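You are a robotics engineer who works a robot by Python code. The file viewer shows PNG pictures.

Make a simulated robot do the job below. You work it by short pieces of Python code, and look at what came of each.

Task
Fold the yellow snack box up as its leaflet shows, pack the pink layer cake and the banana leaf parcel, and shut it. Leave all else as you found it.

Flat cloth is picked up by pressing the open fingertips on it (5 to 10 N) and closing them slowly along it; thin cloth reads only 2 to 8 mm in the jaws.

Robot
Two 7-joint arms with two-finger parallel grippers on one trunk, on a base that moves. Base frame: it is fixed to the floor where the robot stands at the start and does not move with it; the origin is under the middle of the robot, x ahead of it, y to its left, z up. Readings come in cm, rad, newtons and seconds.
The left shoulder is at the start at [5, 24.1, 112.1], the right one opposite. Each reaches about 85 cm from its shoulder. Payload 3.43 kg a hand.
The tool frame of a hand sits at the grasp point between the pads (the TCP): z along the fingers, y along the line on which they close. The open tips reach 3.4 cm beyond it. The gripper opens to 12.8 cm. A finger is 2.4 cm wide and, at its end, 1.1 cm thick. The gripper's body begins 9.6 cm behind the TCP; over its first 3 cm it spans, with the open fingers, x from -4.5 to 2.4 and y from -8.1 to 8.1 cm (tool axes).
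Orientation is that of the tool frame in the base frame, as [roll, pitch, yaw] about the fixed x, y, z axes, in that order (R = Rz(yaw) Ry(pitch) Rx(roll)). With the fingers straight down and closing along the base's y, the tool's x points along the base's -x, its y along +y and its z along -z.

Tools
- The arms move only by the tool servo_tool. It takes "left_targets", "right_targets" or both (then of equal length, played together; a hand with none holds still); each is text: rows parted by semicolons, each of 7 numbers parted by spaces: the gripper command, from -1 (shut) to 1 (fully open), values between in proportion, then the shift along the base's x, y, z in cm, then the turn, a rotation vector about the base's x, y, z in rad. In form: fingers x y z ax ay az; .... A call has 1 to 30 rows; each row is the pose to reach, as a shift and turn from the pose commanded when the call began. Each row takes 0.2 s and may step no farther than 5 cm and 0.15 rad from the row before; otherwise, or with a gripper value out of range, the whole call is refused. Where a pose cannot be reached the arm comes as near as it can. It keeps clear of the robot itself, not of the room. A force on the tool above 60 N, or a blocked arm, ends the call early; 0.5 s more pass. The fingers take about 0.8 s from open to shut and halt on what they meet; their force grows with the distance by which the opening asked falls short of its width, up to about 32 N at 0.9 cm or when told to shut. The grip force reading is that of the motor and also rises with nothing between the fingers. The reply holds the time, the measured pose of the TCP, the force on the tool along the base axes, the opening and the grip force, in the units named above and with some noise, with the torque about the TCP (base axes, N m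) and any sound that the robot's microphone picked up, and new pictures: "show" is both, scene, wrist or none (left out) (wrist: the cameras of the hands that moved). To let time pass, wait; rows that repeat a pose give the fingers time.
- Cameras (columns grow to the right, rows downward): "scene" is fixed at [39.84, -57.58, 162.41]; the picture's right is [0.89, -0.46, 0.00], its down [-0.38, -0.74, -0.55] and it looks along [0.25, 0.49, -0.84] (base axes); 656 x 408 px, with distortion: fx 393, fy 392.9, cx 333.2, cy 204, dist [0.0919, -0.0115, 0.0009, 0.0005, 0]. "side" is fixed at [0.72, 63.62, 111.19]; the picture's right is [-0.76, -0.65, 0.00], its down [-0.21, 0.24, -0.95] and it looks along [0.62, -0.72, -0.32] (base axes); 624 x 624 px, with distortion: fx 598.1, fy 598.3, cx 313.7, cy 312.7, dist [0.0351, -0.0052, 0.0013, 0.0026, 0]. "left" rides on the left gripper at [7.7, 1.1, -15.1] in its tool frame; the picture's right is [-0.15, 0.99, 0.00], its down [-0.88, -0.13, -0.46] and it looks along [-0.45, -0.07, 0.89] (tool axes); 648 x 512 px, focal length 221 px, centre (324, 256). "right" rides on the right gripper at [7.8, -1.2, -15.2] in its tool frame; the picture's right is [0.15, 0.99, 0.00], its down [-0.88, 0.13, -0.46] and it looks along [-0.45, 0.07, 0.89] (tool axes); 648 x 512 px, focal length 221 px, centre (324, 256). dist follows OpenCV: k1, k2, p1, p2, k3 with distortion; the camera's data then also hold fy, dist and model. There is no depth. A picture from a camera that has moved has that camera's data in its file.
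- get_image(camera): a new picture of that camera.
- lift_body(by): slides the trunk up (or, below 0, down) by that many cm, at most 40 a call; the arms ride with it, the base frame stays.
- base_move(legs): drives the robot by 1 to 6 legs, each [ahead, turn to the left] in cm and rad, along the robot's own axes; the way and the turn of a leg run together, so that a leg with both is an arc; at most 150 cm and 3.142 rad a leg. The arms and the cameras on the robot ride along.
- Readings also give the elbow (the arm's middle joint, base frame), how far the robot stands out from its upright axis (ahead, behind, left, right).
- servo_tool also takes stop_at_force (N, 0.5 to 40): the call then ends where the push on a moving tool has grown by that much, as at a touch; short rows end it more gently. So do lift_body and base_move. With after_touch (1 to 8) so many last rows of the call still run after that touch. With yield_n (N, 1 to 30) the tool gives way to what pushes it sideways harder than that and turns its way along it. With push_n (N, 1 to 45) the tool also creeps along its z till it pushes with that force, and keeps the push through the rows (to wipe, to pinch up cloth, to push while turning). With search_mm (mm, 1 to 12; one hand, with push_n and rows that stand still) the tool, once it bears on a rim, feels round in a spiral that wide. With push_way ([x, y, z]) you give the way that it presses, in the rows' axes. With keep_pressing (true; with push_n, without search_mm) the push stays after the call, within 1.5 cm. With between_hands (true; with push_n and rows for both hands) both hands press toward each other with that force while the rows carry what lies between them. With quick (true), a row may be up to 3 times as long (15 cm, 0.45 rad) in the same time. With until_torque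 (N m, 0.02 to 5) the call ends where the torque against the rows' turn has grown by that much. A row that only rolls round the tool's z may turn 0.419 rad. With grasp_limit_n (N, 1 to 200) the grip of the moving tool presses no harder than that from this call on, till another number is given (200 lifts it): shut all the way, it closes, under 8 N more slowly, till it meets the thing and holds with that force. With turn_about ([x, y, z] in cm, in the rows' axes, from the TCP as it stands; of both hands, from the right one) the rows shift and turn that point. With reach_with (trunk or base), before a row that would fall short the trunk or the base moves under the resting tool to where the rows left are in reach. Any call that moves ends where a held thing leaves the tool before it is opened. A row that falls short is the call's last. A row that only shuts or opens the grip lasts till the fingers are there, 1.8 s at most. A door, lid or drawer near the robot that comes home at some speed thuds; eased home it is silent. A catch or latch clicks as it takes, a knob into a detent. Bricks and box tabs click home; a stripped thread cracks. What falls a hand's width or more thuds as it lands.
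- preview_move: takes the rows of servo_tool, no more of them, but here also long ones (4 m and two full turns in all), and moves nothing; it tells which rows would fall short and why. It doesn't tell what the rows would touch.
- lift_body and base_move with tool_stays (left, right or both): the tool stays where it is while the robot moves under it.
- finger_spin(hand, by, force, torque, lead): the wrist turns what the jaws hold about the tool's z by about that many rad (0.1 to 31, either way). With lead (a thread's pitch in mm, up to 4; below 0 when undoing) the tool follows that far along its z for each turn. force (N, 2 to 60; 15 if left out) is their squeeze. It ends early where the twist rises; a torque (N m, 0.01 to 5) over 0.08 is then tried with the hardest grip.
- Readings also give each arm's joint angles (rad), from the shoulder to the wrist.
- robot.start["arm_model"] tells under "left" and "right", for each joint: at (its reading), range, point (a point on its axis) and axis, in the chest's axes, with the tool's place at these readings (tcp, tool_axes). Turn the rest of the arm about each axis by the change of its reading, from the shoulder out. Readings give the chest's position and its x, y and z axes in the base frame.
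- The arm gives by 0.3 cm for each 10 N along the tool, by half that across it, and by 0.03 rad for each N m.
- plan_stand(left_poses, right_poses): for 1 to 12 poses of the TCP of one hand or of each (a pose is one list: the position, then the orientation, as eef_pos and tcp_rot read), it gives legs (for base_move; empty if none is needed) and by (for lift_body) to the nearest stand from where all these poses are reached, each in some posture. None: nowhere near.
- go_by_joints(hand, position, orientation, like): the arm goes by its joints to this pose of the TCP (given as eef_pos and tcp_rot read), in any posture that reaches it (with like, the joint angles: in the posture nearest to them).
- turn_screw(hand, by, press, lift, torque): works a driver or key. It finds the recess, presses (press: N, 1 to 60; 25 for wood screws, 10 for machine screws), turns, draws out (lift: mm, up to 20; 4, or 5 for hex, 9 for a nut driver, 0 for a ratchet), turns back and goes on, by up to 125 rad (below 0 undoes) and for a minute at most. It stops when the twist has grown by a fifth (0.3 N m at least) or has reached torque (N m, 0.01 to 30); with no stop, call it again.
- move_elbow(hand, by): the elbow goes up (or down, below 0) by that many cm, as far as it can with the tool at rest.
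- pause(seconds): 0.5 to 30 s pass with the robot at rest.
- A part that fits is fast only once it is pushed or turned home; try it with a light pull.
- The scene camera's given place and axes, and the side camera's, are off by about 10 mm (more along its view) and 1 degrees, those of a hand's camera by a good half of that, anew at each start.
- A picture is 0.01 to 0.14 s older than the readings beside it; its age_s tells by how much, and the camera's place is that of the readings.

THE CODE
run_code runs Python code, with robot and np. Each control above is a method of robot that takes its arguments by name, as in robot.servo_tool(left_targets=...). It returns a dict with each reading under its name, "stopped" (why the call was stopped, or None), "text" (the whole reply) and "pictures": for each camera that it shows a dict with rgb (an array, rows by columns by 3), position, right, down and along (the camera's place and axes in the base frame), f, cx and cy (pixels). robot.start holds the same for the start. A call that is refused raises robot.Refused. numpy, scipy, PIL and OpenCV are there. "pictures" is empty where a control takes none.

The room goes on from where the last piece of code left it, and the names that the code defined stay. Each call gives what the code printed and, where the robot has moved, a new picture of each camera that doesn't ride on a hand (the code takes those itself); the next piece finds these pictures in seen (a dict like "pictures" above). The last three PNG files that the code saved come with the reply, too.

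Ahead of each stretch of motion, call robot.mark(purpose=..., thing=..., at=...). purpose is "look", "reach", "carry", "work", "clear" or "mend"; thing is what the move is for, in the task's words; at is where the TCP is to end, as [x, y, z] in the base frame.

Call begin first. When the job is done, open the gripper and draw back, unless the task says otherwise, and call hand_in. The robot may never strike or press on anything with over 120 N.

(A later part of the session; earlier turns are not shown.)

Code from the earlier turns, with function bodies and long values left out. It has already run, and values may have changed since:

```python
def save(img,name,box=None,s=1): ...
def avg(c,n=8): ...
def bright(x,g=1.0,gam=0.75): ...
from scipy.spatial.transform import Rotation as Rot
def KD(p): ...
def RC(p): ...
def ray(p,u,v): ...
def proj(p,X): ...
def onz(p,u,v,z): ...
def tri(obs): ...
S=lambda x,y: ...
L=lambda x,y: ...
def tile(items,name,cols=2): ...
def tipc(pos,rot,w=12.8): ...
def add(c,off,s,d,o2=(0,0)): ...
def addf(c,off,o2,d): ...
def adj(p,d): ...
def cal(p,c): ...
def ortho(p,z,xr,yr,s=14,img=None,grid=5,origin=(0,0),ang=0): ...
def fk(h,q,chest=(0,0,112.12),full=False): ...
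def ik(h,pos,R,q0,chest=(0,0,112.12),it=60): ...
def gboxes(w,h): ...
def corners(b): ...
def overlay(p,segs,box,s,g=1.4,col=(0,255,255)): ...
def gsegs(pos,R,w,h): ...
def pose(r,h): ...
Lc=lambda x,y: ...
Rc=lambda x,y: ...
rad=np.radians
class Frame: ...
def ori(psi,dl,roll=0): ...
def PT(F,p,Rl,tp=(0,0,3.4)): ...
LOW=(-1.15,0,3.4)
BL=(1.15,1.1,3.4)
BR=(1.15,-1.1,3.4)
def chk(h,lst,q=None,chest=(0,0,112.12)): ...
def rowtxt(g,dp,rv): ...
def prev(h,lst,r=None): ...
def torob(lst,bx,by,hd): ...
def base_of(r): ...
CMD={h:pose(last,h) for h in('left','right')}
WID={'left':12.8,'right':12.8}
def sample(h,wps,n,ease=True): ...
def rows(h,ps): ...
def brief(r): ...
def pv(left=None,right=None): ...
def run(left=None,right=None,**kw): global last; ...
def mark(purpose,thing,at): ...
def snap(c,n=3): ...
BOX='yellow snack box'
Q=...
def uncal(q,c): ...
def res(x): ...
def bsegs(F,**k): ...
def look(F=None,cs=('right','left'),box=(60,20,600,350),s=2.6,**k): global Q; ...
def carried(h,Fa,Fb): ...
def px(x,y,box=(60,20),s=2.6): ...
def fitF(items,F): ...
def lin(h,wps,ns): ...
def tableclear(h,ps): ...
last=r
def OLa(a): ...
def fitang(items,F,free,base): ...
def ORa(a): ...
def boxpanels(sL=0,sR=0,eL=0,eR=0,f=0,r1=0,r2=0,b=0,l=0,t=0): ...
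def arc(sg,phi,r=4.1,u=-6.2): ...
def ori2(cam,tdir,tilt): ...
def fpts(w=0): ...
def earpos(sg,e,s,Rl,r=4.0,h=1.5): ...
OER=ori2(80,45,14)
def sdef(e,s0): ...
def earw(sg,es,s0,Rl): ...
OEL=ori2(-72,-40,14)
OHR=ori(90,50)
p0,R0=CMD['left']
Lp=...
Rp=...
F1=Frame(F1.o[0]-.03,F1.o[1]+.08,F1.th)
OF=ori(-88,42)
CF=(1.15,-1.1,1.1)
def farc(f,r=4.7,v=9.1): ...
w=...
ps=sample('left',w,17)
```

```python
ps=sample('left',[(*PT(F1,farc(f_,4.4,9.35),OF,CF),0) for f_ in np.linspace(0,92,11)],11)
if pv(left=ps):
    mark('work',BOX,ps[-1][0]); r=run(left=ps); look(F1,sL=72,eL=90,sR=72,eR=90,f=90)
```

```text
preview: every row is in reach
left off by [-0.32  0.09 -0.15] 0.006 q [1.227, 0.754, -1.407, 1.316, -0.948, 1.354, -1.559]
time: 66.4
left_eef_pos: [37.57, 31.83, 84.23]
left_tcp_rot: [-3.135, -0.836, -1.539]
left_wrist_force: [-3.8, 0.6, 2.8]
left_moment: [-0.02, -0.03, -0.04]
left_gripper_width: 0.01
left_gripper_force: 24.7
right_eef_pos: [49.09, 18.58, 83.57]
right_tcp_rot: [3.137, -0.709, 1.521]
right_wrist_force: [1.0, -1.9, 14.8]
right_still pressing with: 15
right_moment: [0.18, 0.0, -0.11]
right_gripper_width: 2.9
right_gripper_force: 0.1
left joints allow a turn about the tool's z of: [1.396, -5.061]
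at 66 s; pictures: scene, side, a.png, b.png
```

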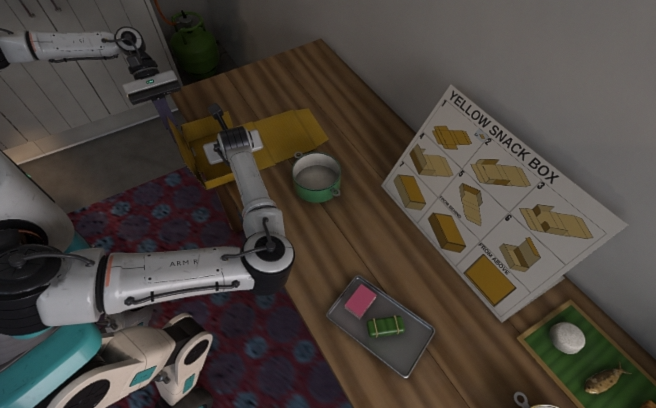

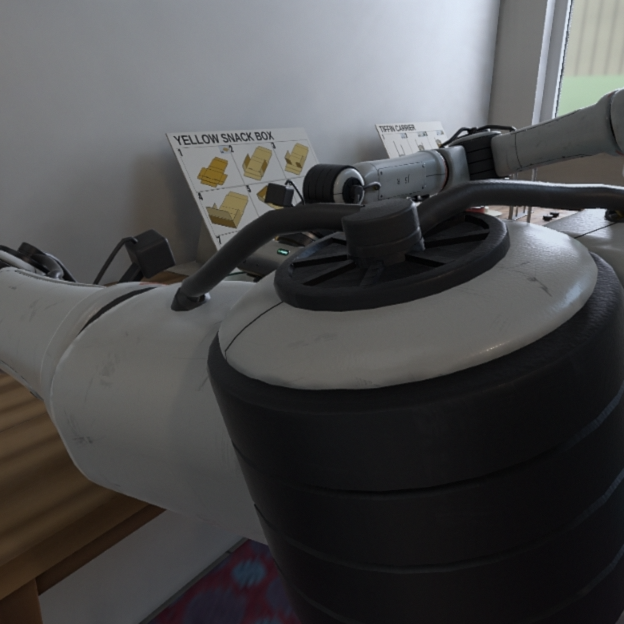

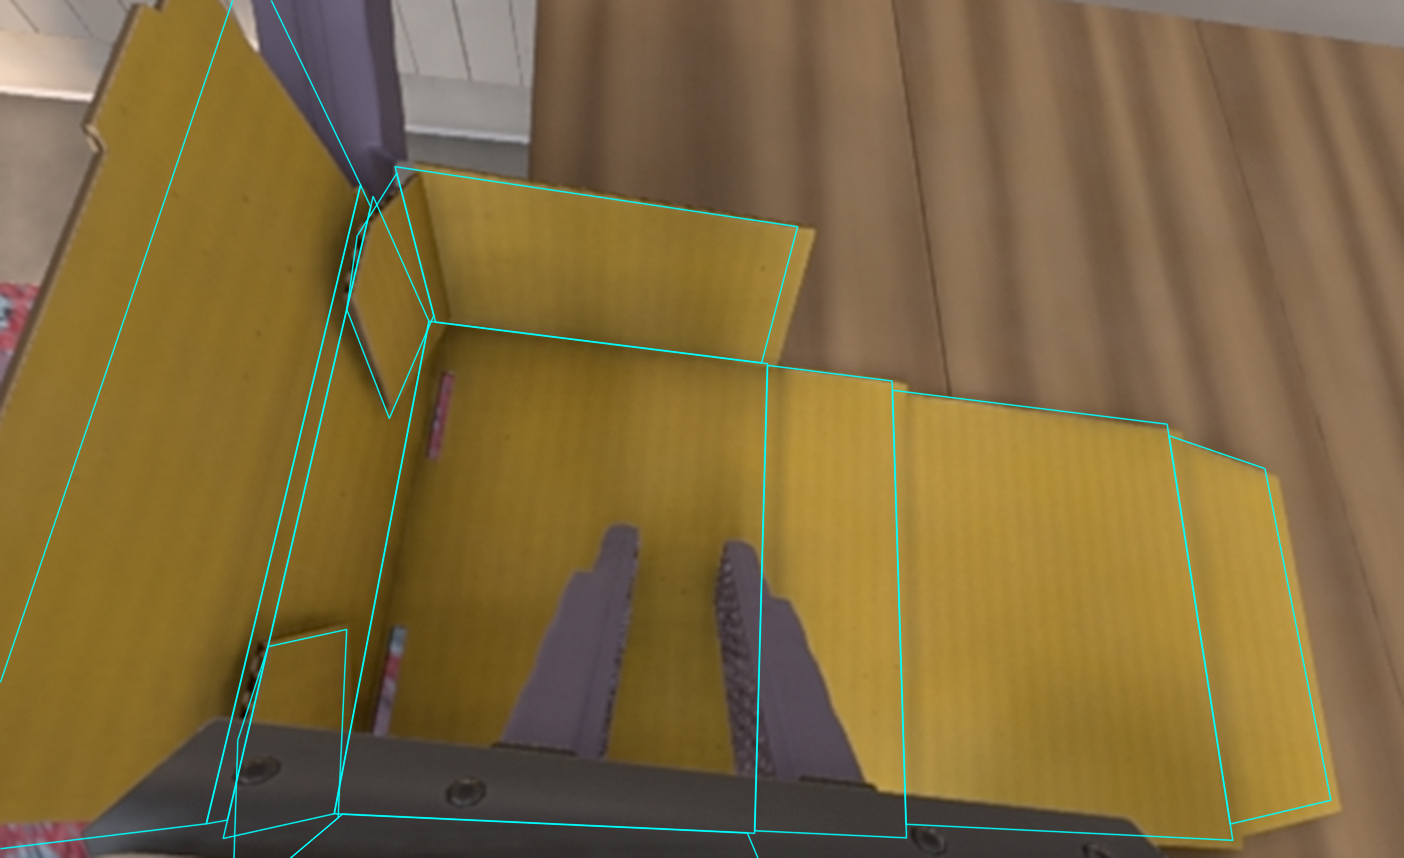

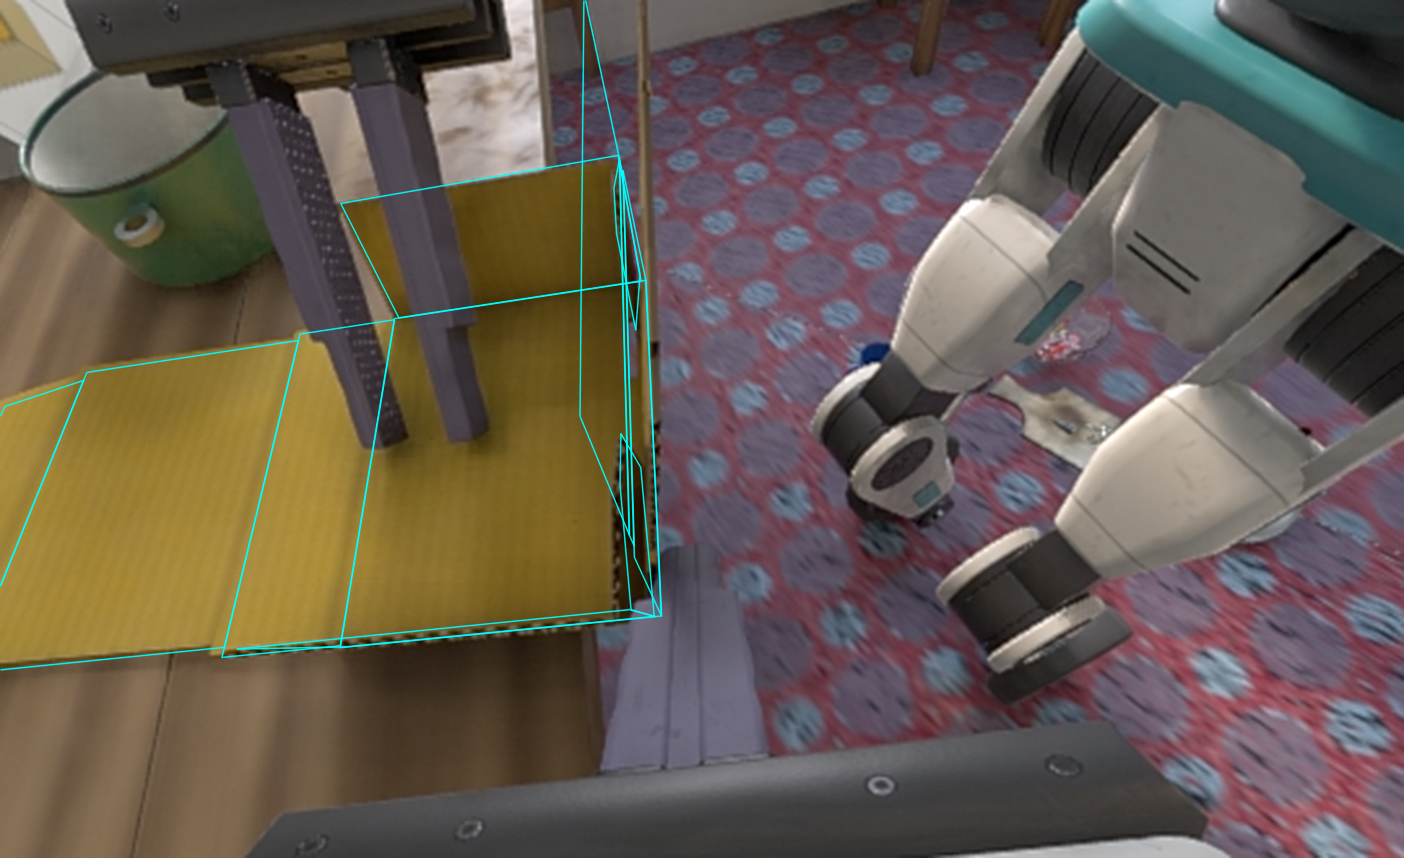

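```python
F1=Frame(F1.o[0]+.38,F1.o[1],-0.004)
def outer(p,dl,w): return (*PT(F1,p,ori(-90,dl),(-1.15,-(w/2+1.1),3.4)),w)
def inner(p,dl,w): return (*PT(F1,p,ori(-90,dl),(-1.15,-w/2,3.4)),w)
w1=[outer((-8.9,8.4,2.8),47,0),outer((-9.2,6.6,5.8),57,0),outer((-8.8,4.9,8.9),68,0)]
w2=[outer((-7.0,4.6,9.6),72,.8),outer((-5.2,4.6,9.35),72,2.8),outer((-4.0,4.6,8.4),72,4.2),outer((-3.2,4.6,7.2),72,5),outer((-2.95,4.6,6.2),72,5)]
ps=lin('left',[w1,w2],[8,12])
if pv(left=ps):
    mark('work',BOX,ps[-1][0]); r=run(left=ps); look(F1,sL=74,eL=92,sR=74,eR=92,f=84,r1=50,r2=41)
```

```text
preview: every row is in reach
left off by [-0.8  -0.04  0.97] 0.017 q [1.592, 0.565, -1.559, 1.62, -1.307, 1.405, -0.958]
time: 70.9
left_eef_pos: [38.82, 25.38, 90.86]
left_tcp_rot: [-3.127, -0.306, -1.574]
left_wrist_force: [-24.1, 4.3, 31.2]
left_moment: [0.16, -0.27, 0.23]
left_gripper_width: 4.68
left_gripper_force: 0.1
right_eef_pos: [49.76, 18.28, 83.61]
right_tcp_rot: [-3.139, -0.701, 1.522]
right_wrist_force: [18.2, -5.2, 16.4]
right_still pressing with: 15
right_moment: [-0.23, 0.61, 0.51]
right_gripper_width: 2.87
right_gripper_force: 0.1
left joints allow a turn about the tool's z of: [1.92, -4.363]
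at 73 s; pictures: scene, side, a.png, b.png
```

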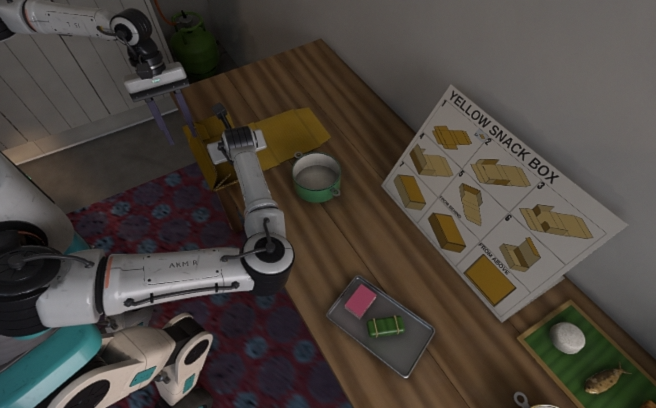

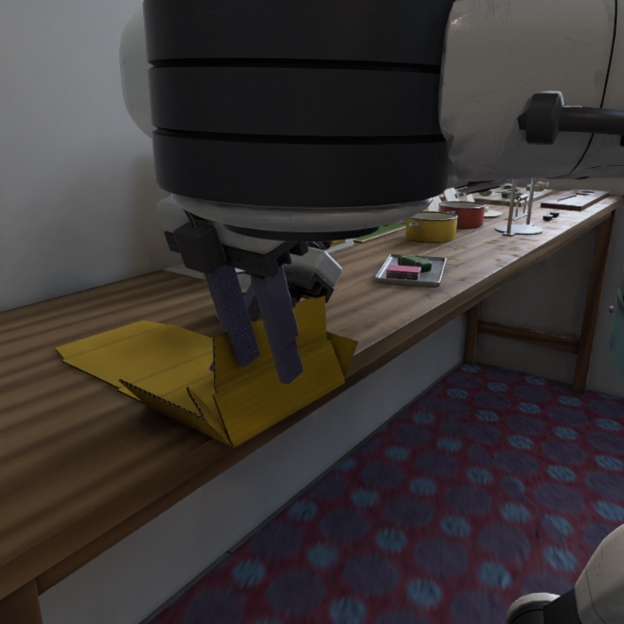

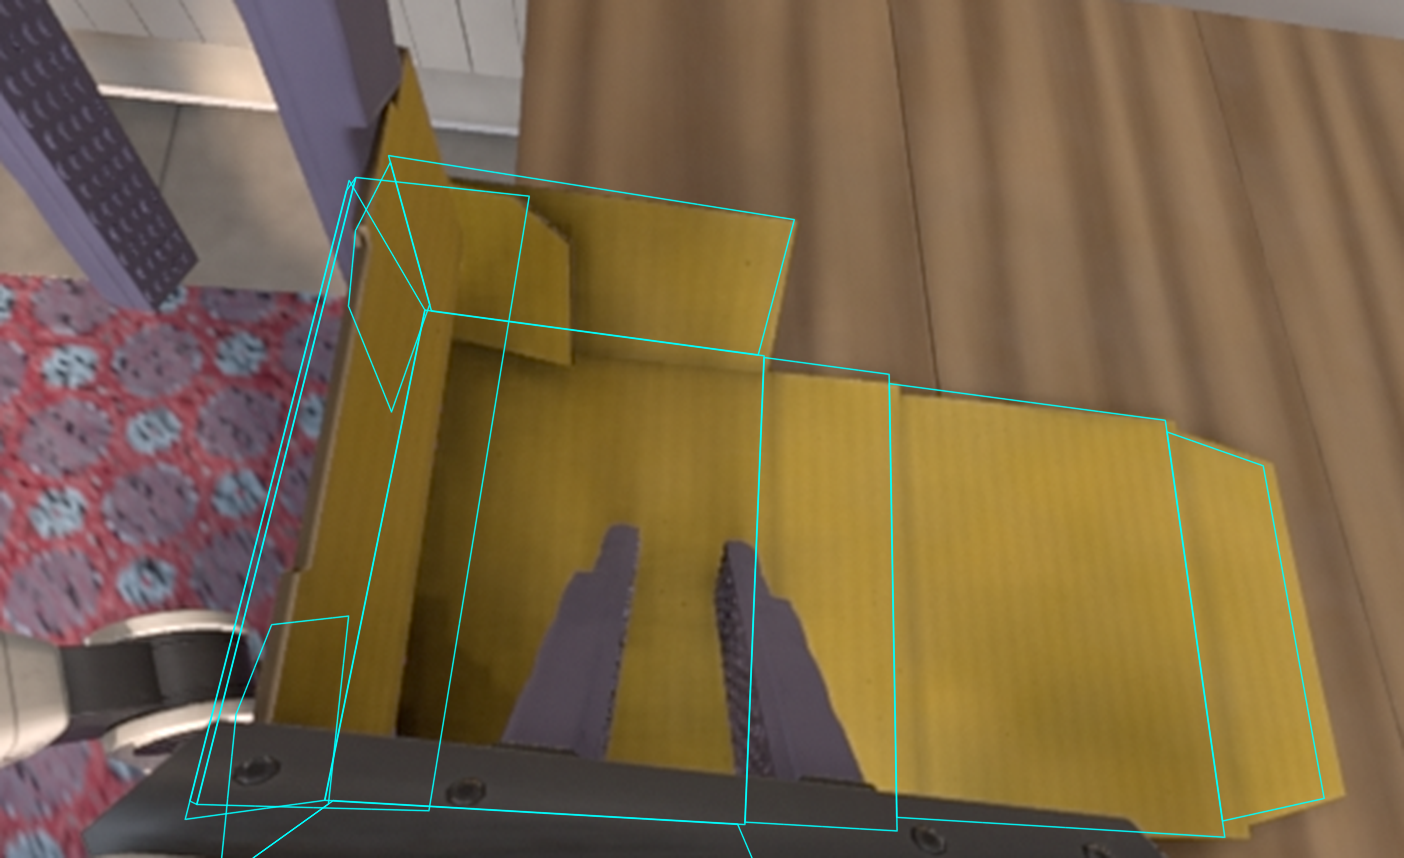

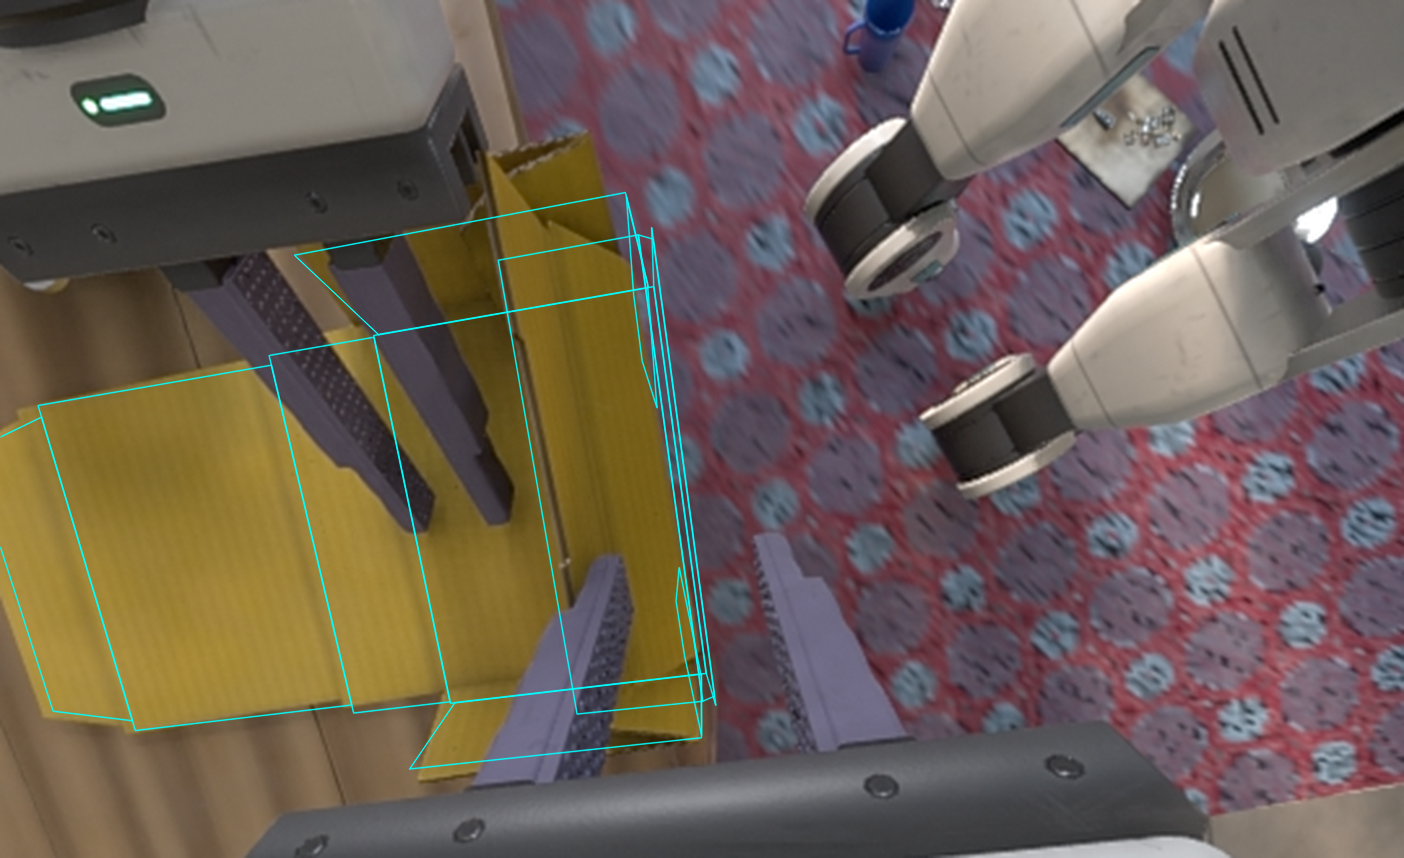

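```python
save(bright(Q['left']['rgb'],1.3),'c.png',(190,20,330,150),8)
ps=sample('left',[outer((-5.2,4.7,7.9),72,4.7),outer((-7.0,4.7,8.5),72,3.5),outer((-8.4,4.7,8.9),72,1.5)],8)
mark('mend',BOX,ps[-1][0]); r=run(left=ps); look(F1,sL=72,eL=85,sR=72,eR=85,f=75)
```

```text
left off by [ 0.59 -0.11 -1.49] 0.008 q [1.593, 0.625, -1.552, 1.714, -1.29, 1.414, -0.922]
time: 74.5
left_eef_pos: [36.51, 25.42, 91.1]
left_tcp_rot: [3.134, -0.317, -1.573]
left_wrist_force: [-0.2, 0.5, -0.4]
left_moment: [0.02, 0.01, 0.04]
left_gripper_width: 1.45
left_gripper_force: 0.1
right_eef_pos: [49.43, 18.41, 83.61]
right_tcp_rot: [3.129, -0.708, 1.524]
right_wrist_force: [5.2, -4.1, 14.3]
right_still pressing with: 15
right_moment: [0.04, -0.05, -0.05]
right_gripper_width: 2.83
right_gripper_force: 0.2
left joints allow a turn about the tool's z of: [2.094, -4.363]
at 75 s; pictures: scene, side, c.png, a.png, b.png
```

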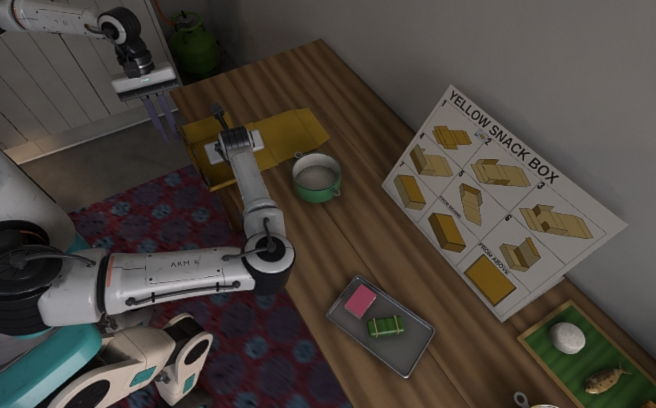

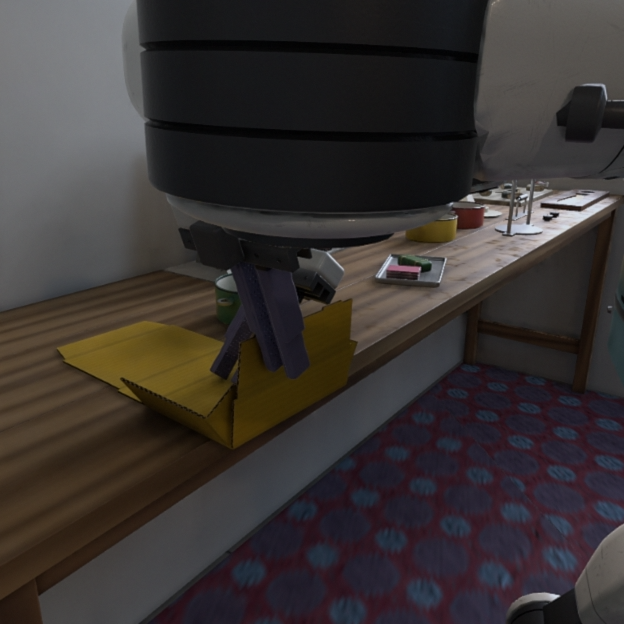

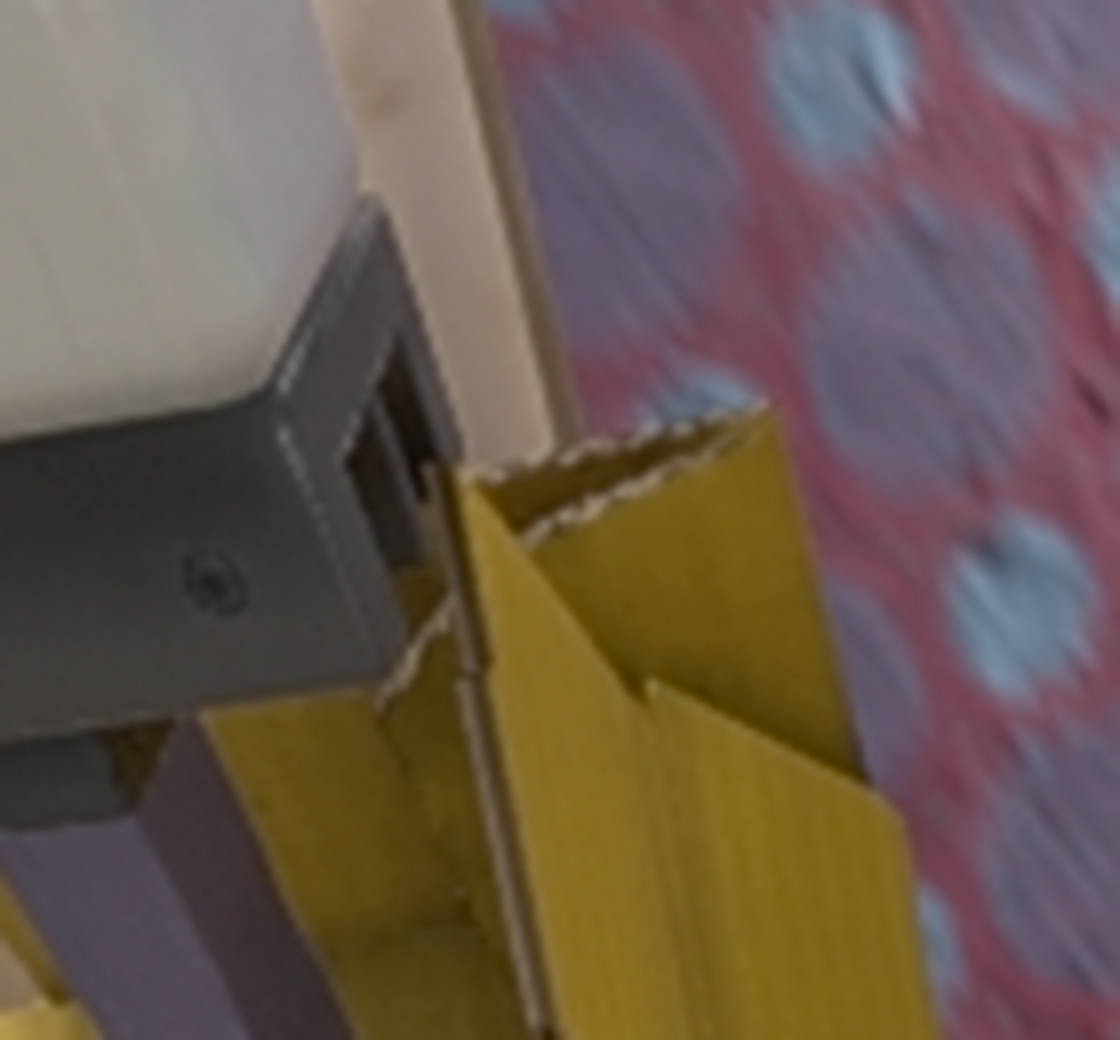

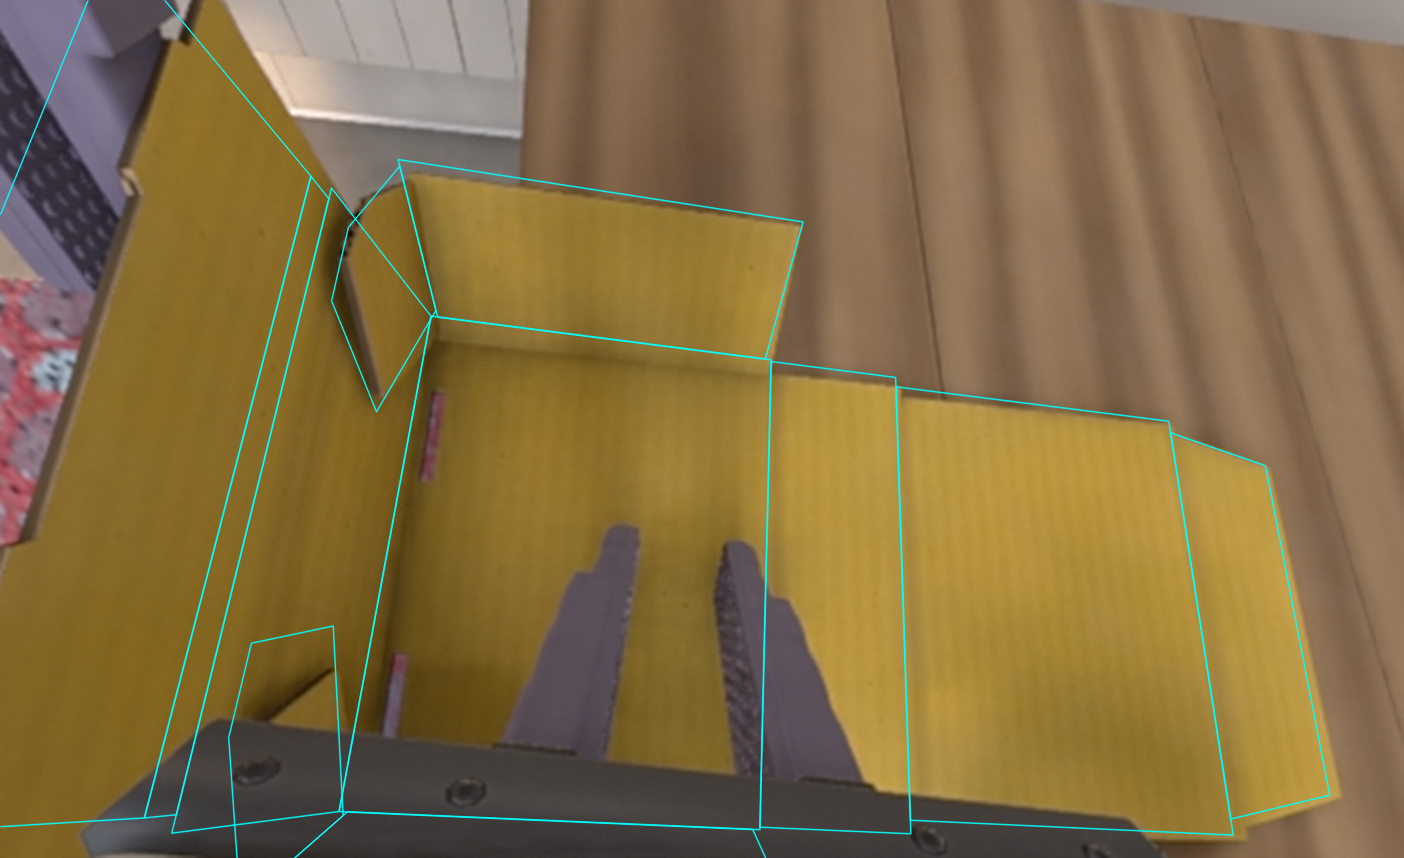

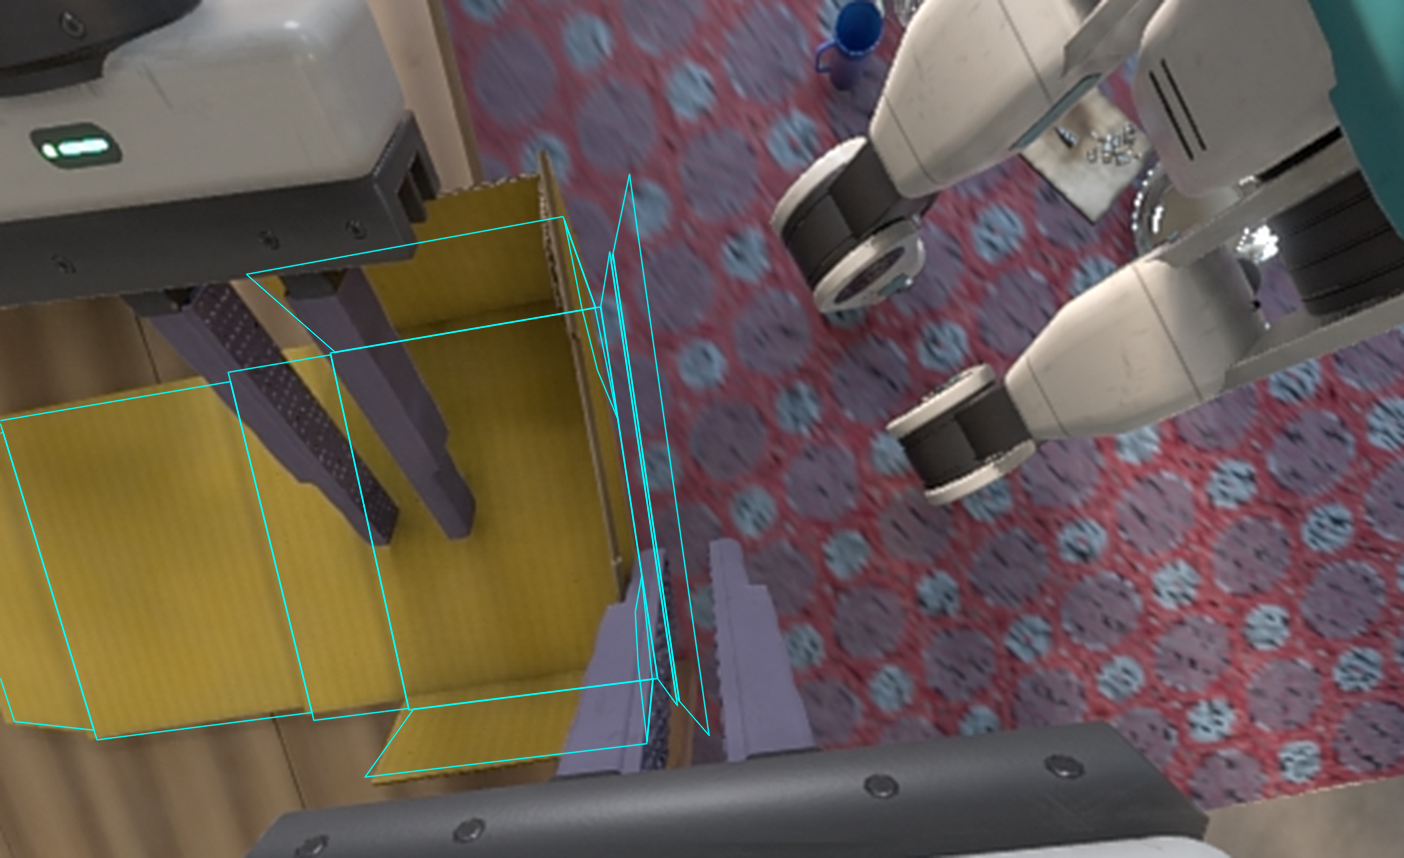

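```python
def run(left=None,right=None,**kw):
    global last
    D={h:ps for h,ps in(('left',left),('right',right)) if ps}
    r=robot.servo_tool(**{h+'_targets':rows(h,ps) for h,ps in D.items()},**kw); last=r
    for h,ps in D.items():
        p,R=pose(r,h); e=p-ps[-1][0]; er=Rot.from_matrix(R@ps[-1][1].T).magnitude()
        print(h,'off by',np.round(e,2),round(er,3),'q',r[h+'_joint angles'])
        WID[h]=ps[-1][2] if not r['stopped'] else ps[int(np.argmin([np.linalg.norm(p-a[0]) for a in ps]))][2]
        CMD[h]=(p,R) if (r['stopped'] or 'push_n' in kw or 'yield_n' in kw) else (ps[-1][0],ps[-1][1])
    brief(r); return r
F1=fitF([('right',(439,393),(-6.2,6.82)),('right',(401,653),(-6.2,-3.22)),('right',(1175,428),(24.9,8.67)),('right',(900,386),(12.2,9.12)),('left',(285,351),(6.8,-9.2))][:4]+[('left',(94,736),(24.9,8.67)),('left',(313,712),(12.2,9.12))],F1)
fitang([('right',(798,229),'sL',2),('right',(412,175),'sL',3),('left',(373,783),'sL',2),('left',(541,175),'sR',3)],F1,['sL','sR'],dict(sL=60,sR=60))
q=snap('side',6)
save(overlay(q,bsegs(F1,sL=62,sR=62,eL=90,eR=90,f=88),(110,280,370,460),5.5,1.7),'a.png')
save(overlay(snap('scene',6),bsegs(F1,sL=62,sR=62,eL=90,eR=90,f=88),(160,95,280,205),10,1.7),'b.png')
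p,R=pose(last,'left'); print(F1.l(p+R@[-1.15,-1.82,3.4])); p,R=pose(last,'right'); print(F1.l(p+R@LOW))
```

```text
fit [46.426 20.048  0.017] rms 0.10128587652507325
{'sL': np.float64(57.8), 'sR': np.float64(61.7)} res [ 0.3 -2.  -2.2 -1.7  0.4 -0.2  1.4 -0.1]
[-8.028  5.535  7.398]
[ 3.103 -0.358  0.179]
at 75 s; pictures: a.png, b.png
```

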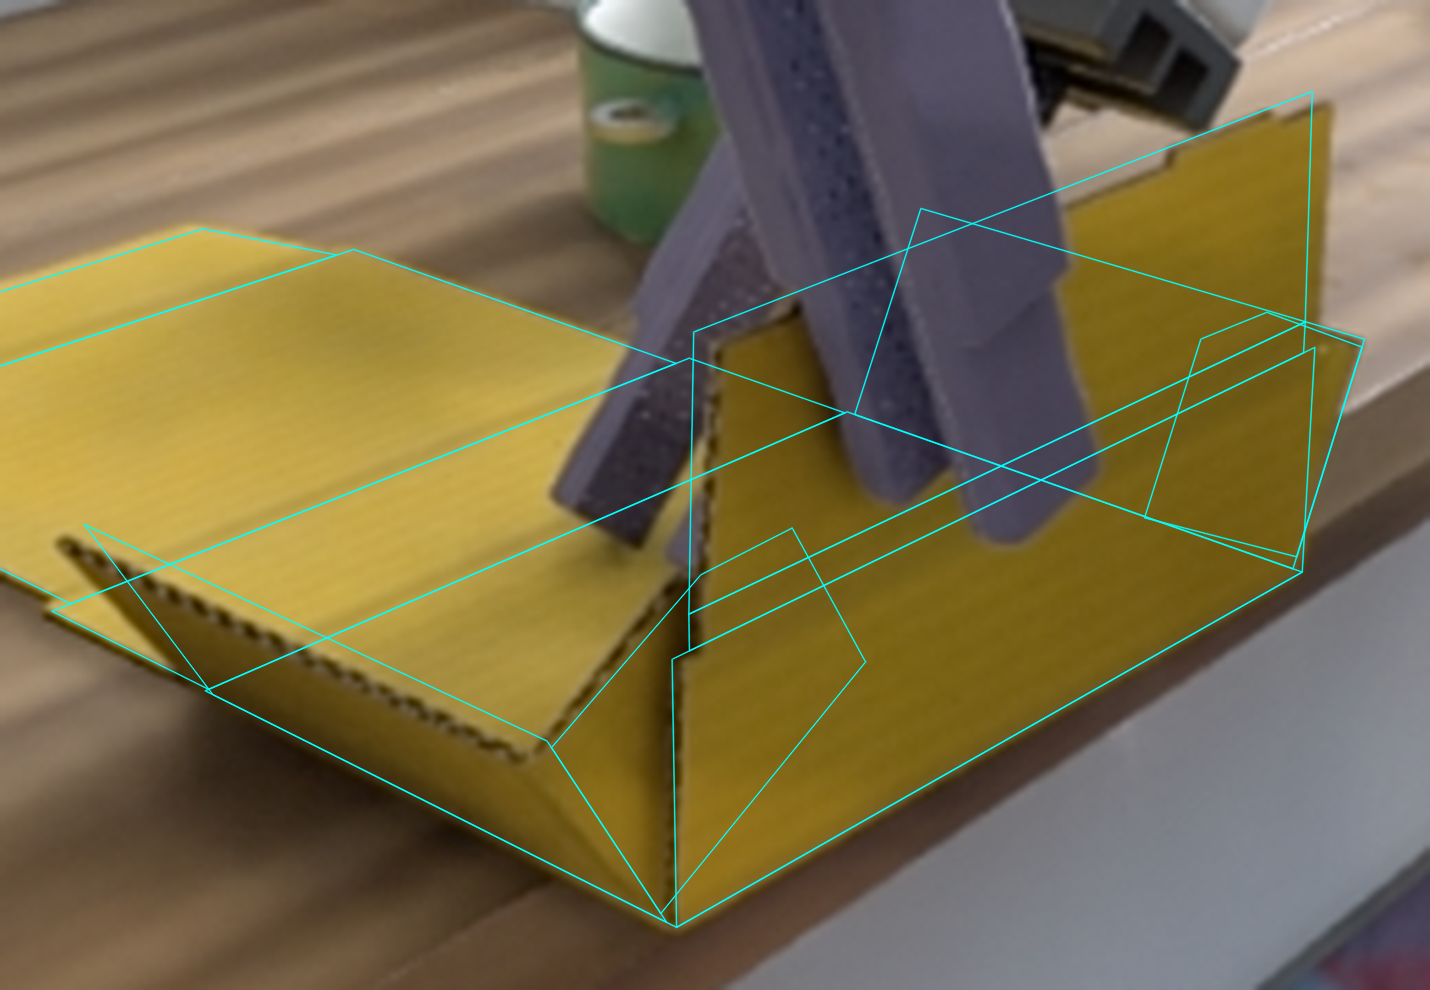

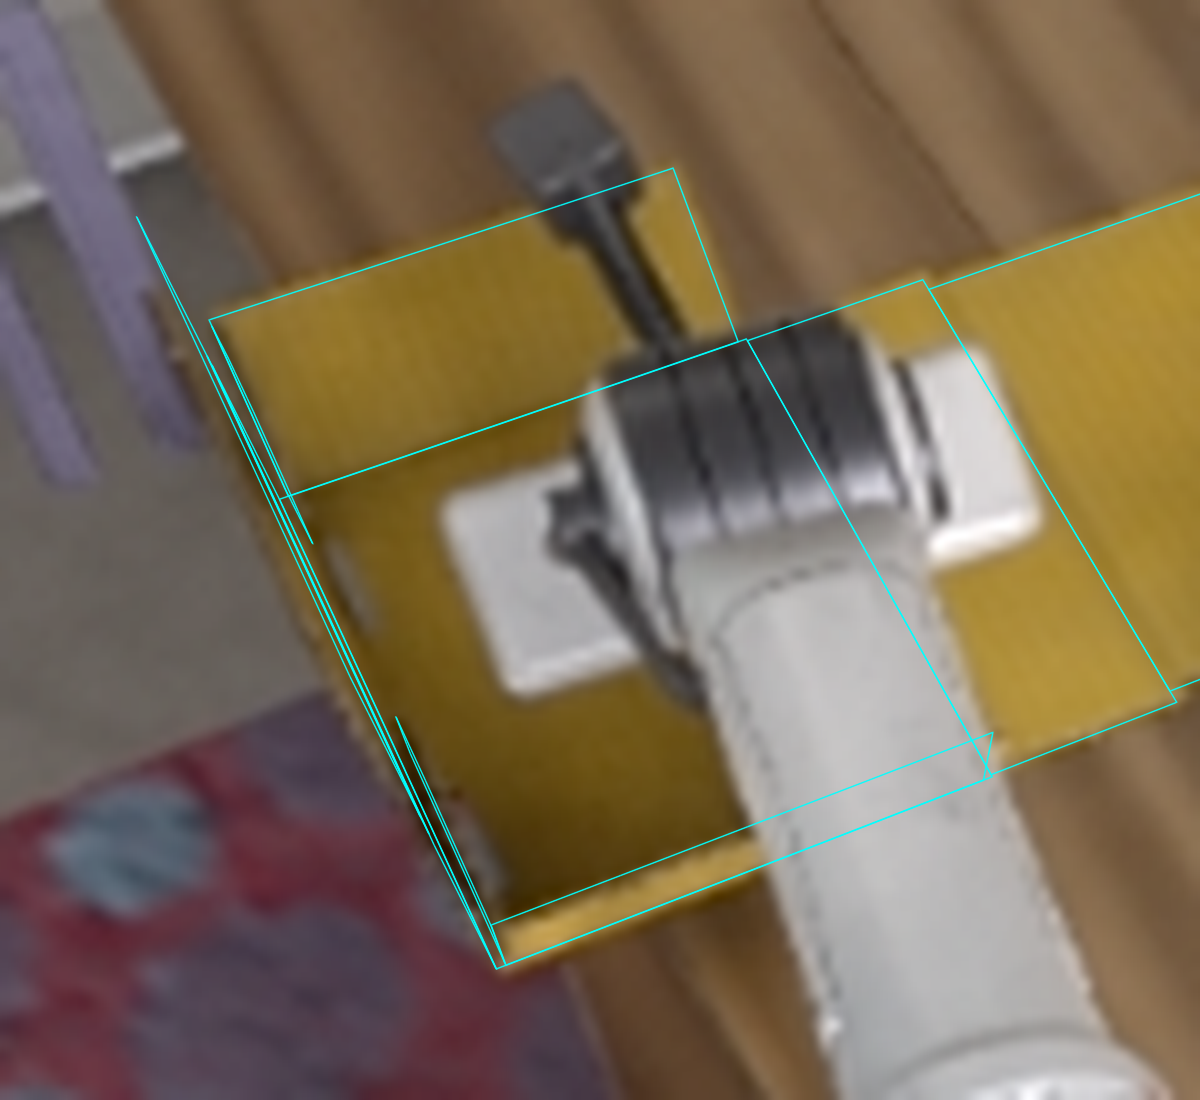

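```python
def sync(h):
    p,R=pose(last,h); Fv=np.array(last[h+'_wrist_force'])
    CMD[h]=(p-(0.035*Fv if np.linalg.norm(Fv)>2.5 else 0),R)
sync('left');sync('right'); pr,Rr=pose(last,'right')
OSL=ori(-80,50); OSR=ori(88,50)
L1=[outer((-10.6,7.5,7.4),66,0.3),outer((-11.0,13.2,6.5),58,0)]
L2=[(*PT(F1,(-7.5,14.0,5.5),OSL,BL),0),(*PT(F1,(-2,13.2,3.4),OSL,BL),0)]
R1=[(*CMD['right'],3)]
R2=[(pr+[0,-.8,2.5],Rr,3),(*PT(F1,(1.5,-8,6.4),OSR,LOW),0),(*PT(F1,(-0.8,-13.0,6.8),OSR,BR),0),(*PT(F1,(-2,-13.1,3.5),OSR,BR),0)]
Lp=lin('left',[L1,L2],[6,11]); Rp=lin('right',[R1,R2],[5,12])
print(tableclear('left',Lp),tableclear('right',Rp[8:]))
if pv(Lp,Rp):
    mark('mend',BOX,Lp[-1][0]); r=run(Lp,Rp); sync('left');sync('right'); look(F1,sL=58,eL=82,sR=61,eR=82,f=68)
```

```text
1.99 2.09
preview: every row is in reach
left off by [-0.15  0.15  0.07] 0.006 q [1.363, 0.602, -1.461, 1.021, -1.016, 1.382, -1.489]
right off by [-0.24 -0.18 -0.51] 0.022 q [1.134, 1.168, -1.377, 2.117, -1.642, 0.815, -0.264]
time: 79.0
left_eef_pos: [44.55, 36.58, 85.44]
left_tcp_rot: [3.136, -0.695, -1.377]
left_wrist_force: [-0.4, 0.9, 0.7]
left_moment: [0.02, -0.03, 0.02]
left_gripper_width: 0.0
left_gripper_force: 24.8
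right_eef_pos: [45.46, 3.65, 84.96]
right_tcp_rot: [-3.121, -0.684, 1.544]
right_wrist_force: [-0.1, -0.6, 0.2]
right_moment: [-0.03, -0.02, 0.02]
right_gripper_width: 0.0
right_gripper_force: 25.9
left joints allow a turn about the tool's z of: [1.571, -4.887]
right joints allow a turn about the tool's z of: [3.142, -2.618]
at 79 s; pictures: scene, side, a.png, b.png
```

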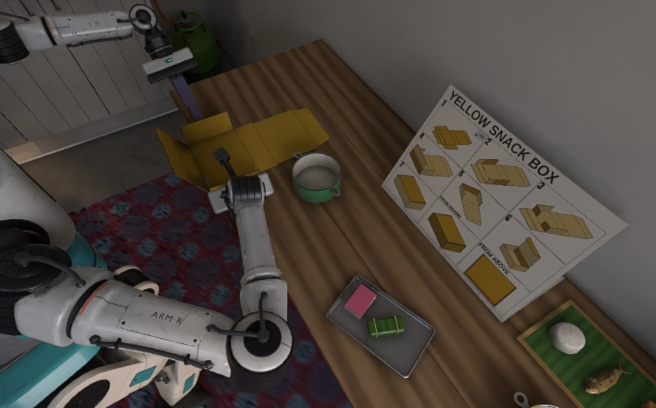

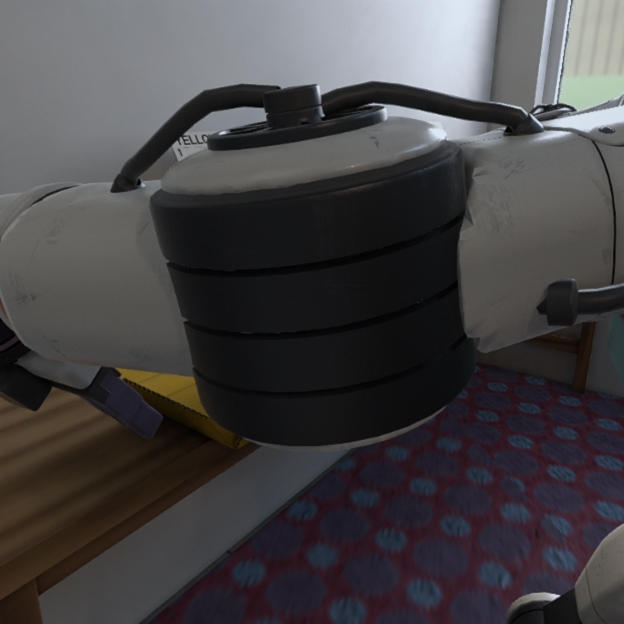

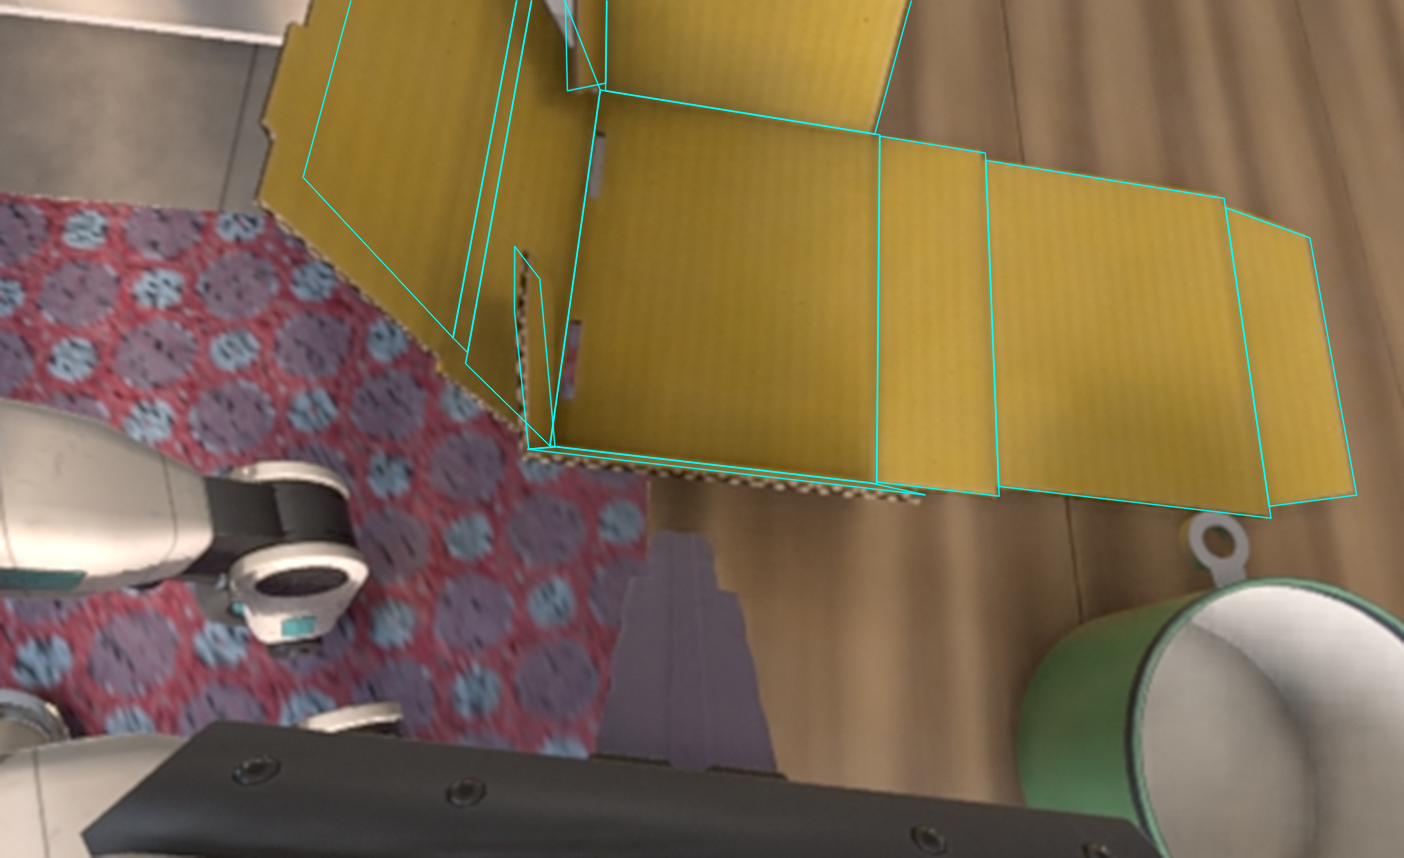

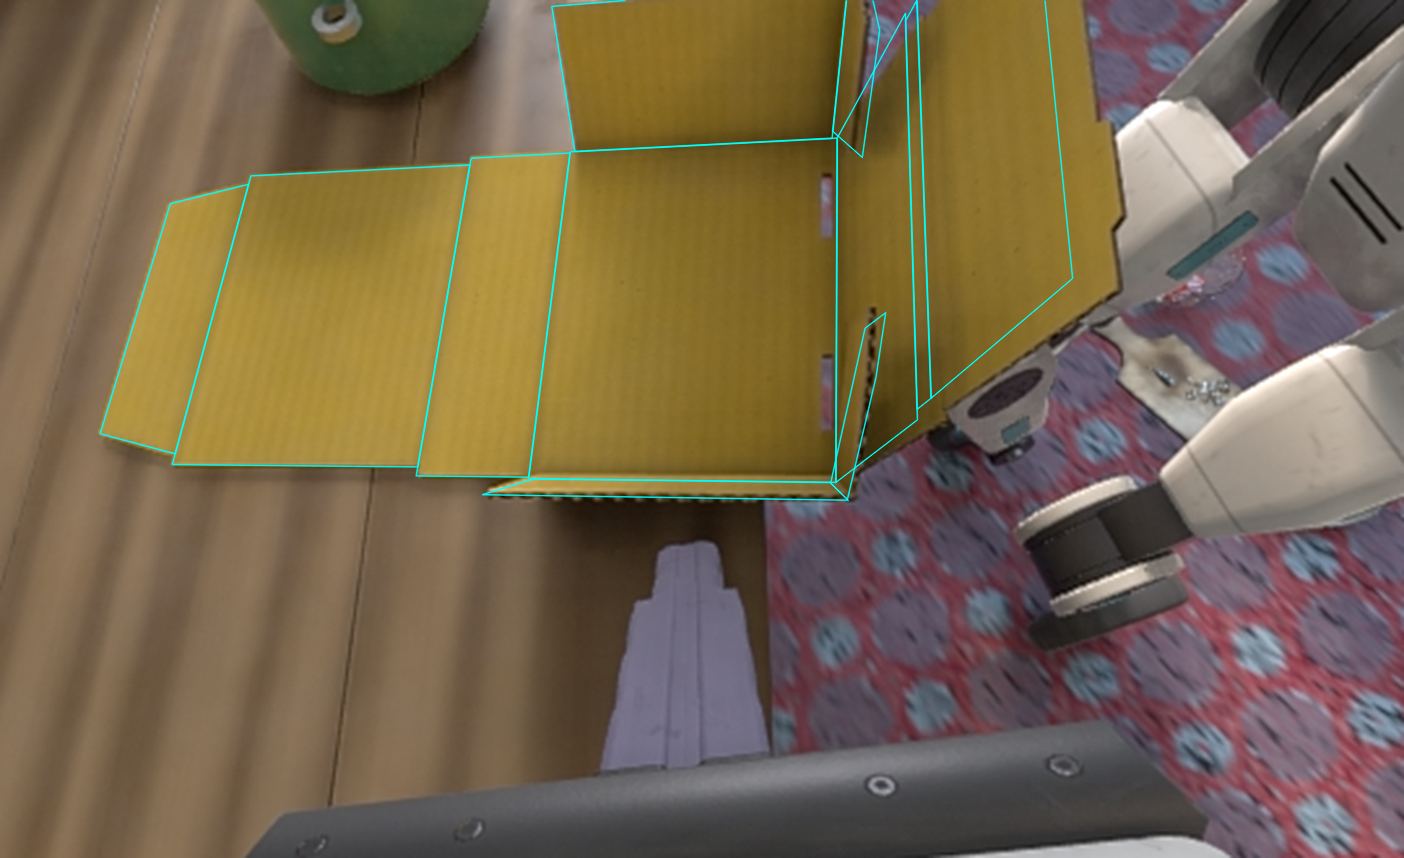

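```python
def sq(h,sg,O,tp,vs): return [(*PT(F1,(-2,sg*v,hh),O,tp),0) for v,hh in vs]
Lp=lin('left',[sq('left',1,OSL,BL,[(11.3,3.7),(9.1,4.0)]),sq('left',1,OSL,BL,[(10.4,4.1),(11.3,4.8)])],[7,4])
Rp=lin('right',[sq('right',-1,OSR,BR,[(11.3,3.7),(9.1,4.0)]),sq('right',-1,OSR,BR,[(10.4,4.1),(11.3,4.8)])],[7,4])
if pv(Lp,Rp):
    mark('mend',BOX,Lp[6][0]); r=run(Lp,Rp); look(F1,sL=75,eL=82,sR=77,eR=82,f=61)
```

```text
preview: every row is in reach
left off by [ 0.31 -0.1   0.08] 0.006 q [1.375, 0.604, -1.449, 1.094, -1.026, 1.358, -1.419]
right off by [ 0.05  0.2  -0.09] 0.004 q [1.162, 1.11, -1.347, 2.112, -1.669, 0.852, -0.201]
time: 81.7
left_eef_pos: [45.04, 34.43, 86.85]
left_tcp_rot: [-3.137, -0.703, -1.384]
left_wrist_force: [-0.7, 0.9, -0.3]
left_moment: [0.0, 0.01, 0.01]
left_gripper_width: 0.0
left_gripper_force: 24.7
right_eef_pos: [45.72, 5.83, 86.68]
right_tcp_rot: [3.141, -0.697, 1.557]
right_wrist_force: [-0.9, 0.6, 0.4]
right_moment: [-0.03, 0.01, -0.01]
right_gripper_width: 0.0
right_gripper_force: 25.1
left joints allow a turn about the tool's z of: [1.571, -4.887]
right joints allow a turn about the tool's z of: [3.142, -2.793]
at 82 s; pictures: scene, side, a.png, b.png
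```

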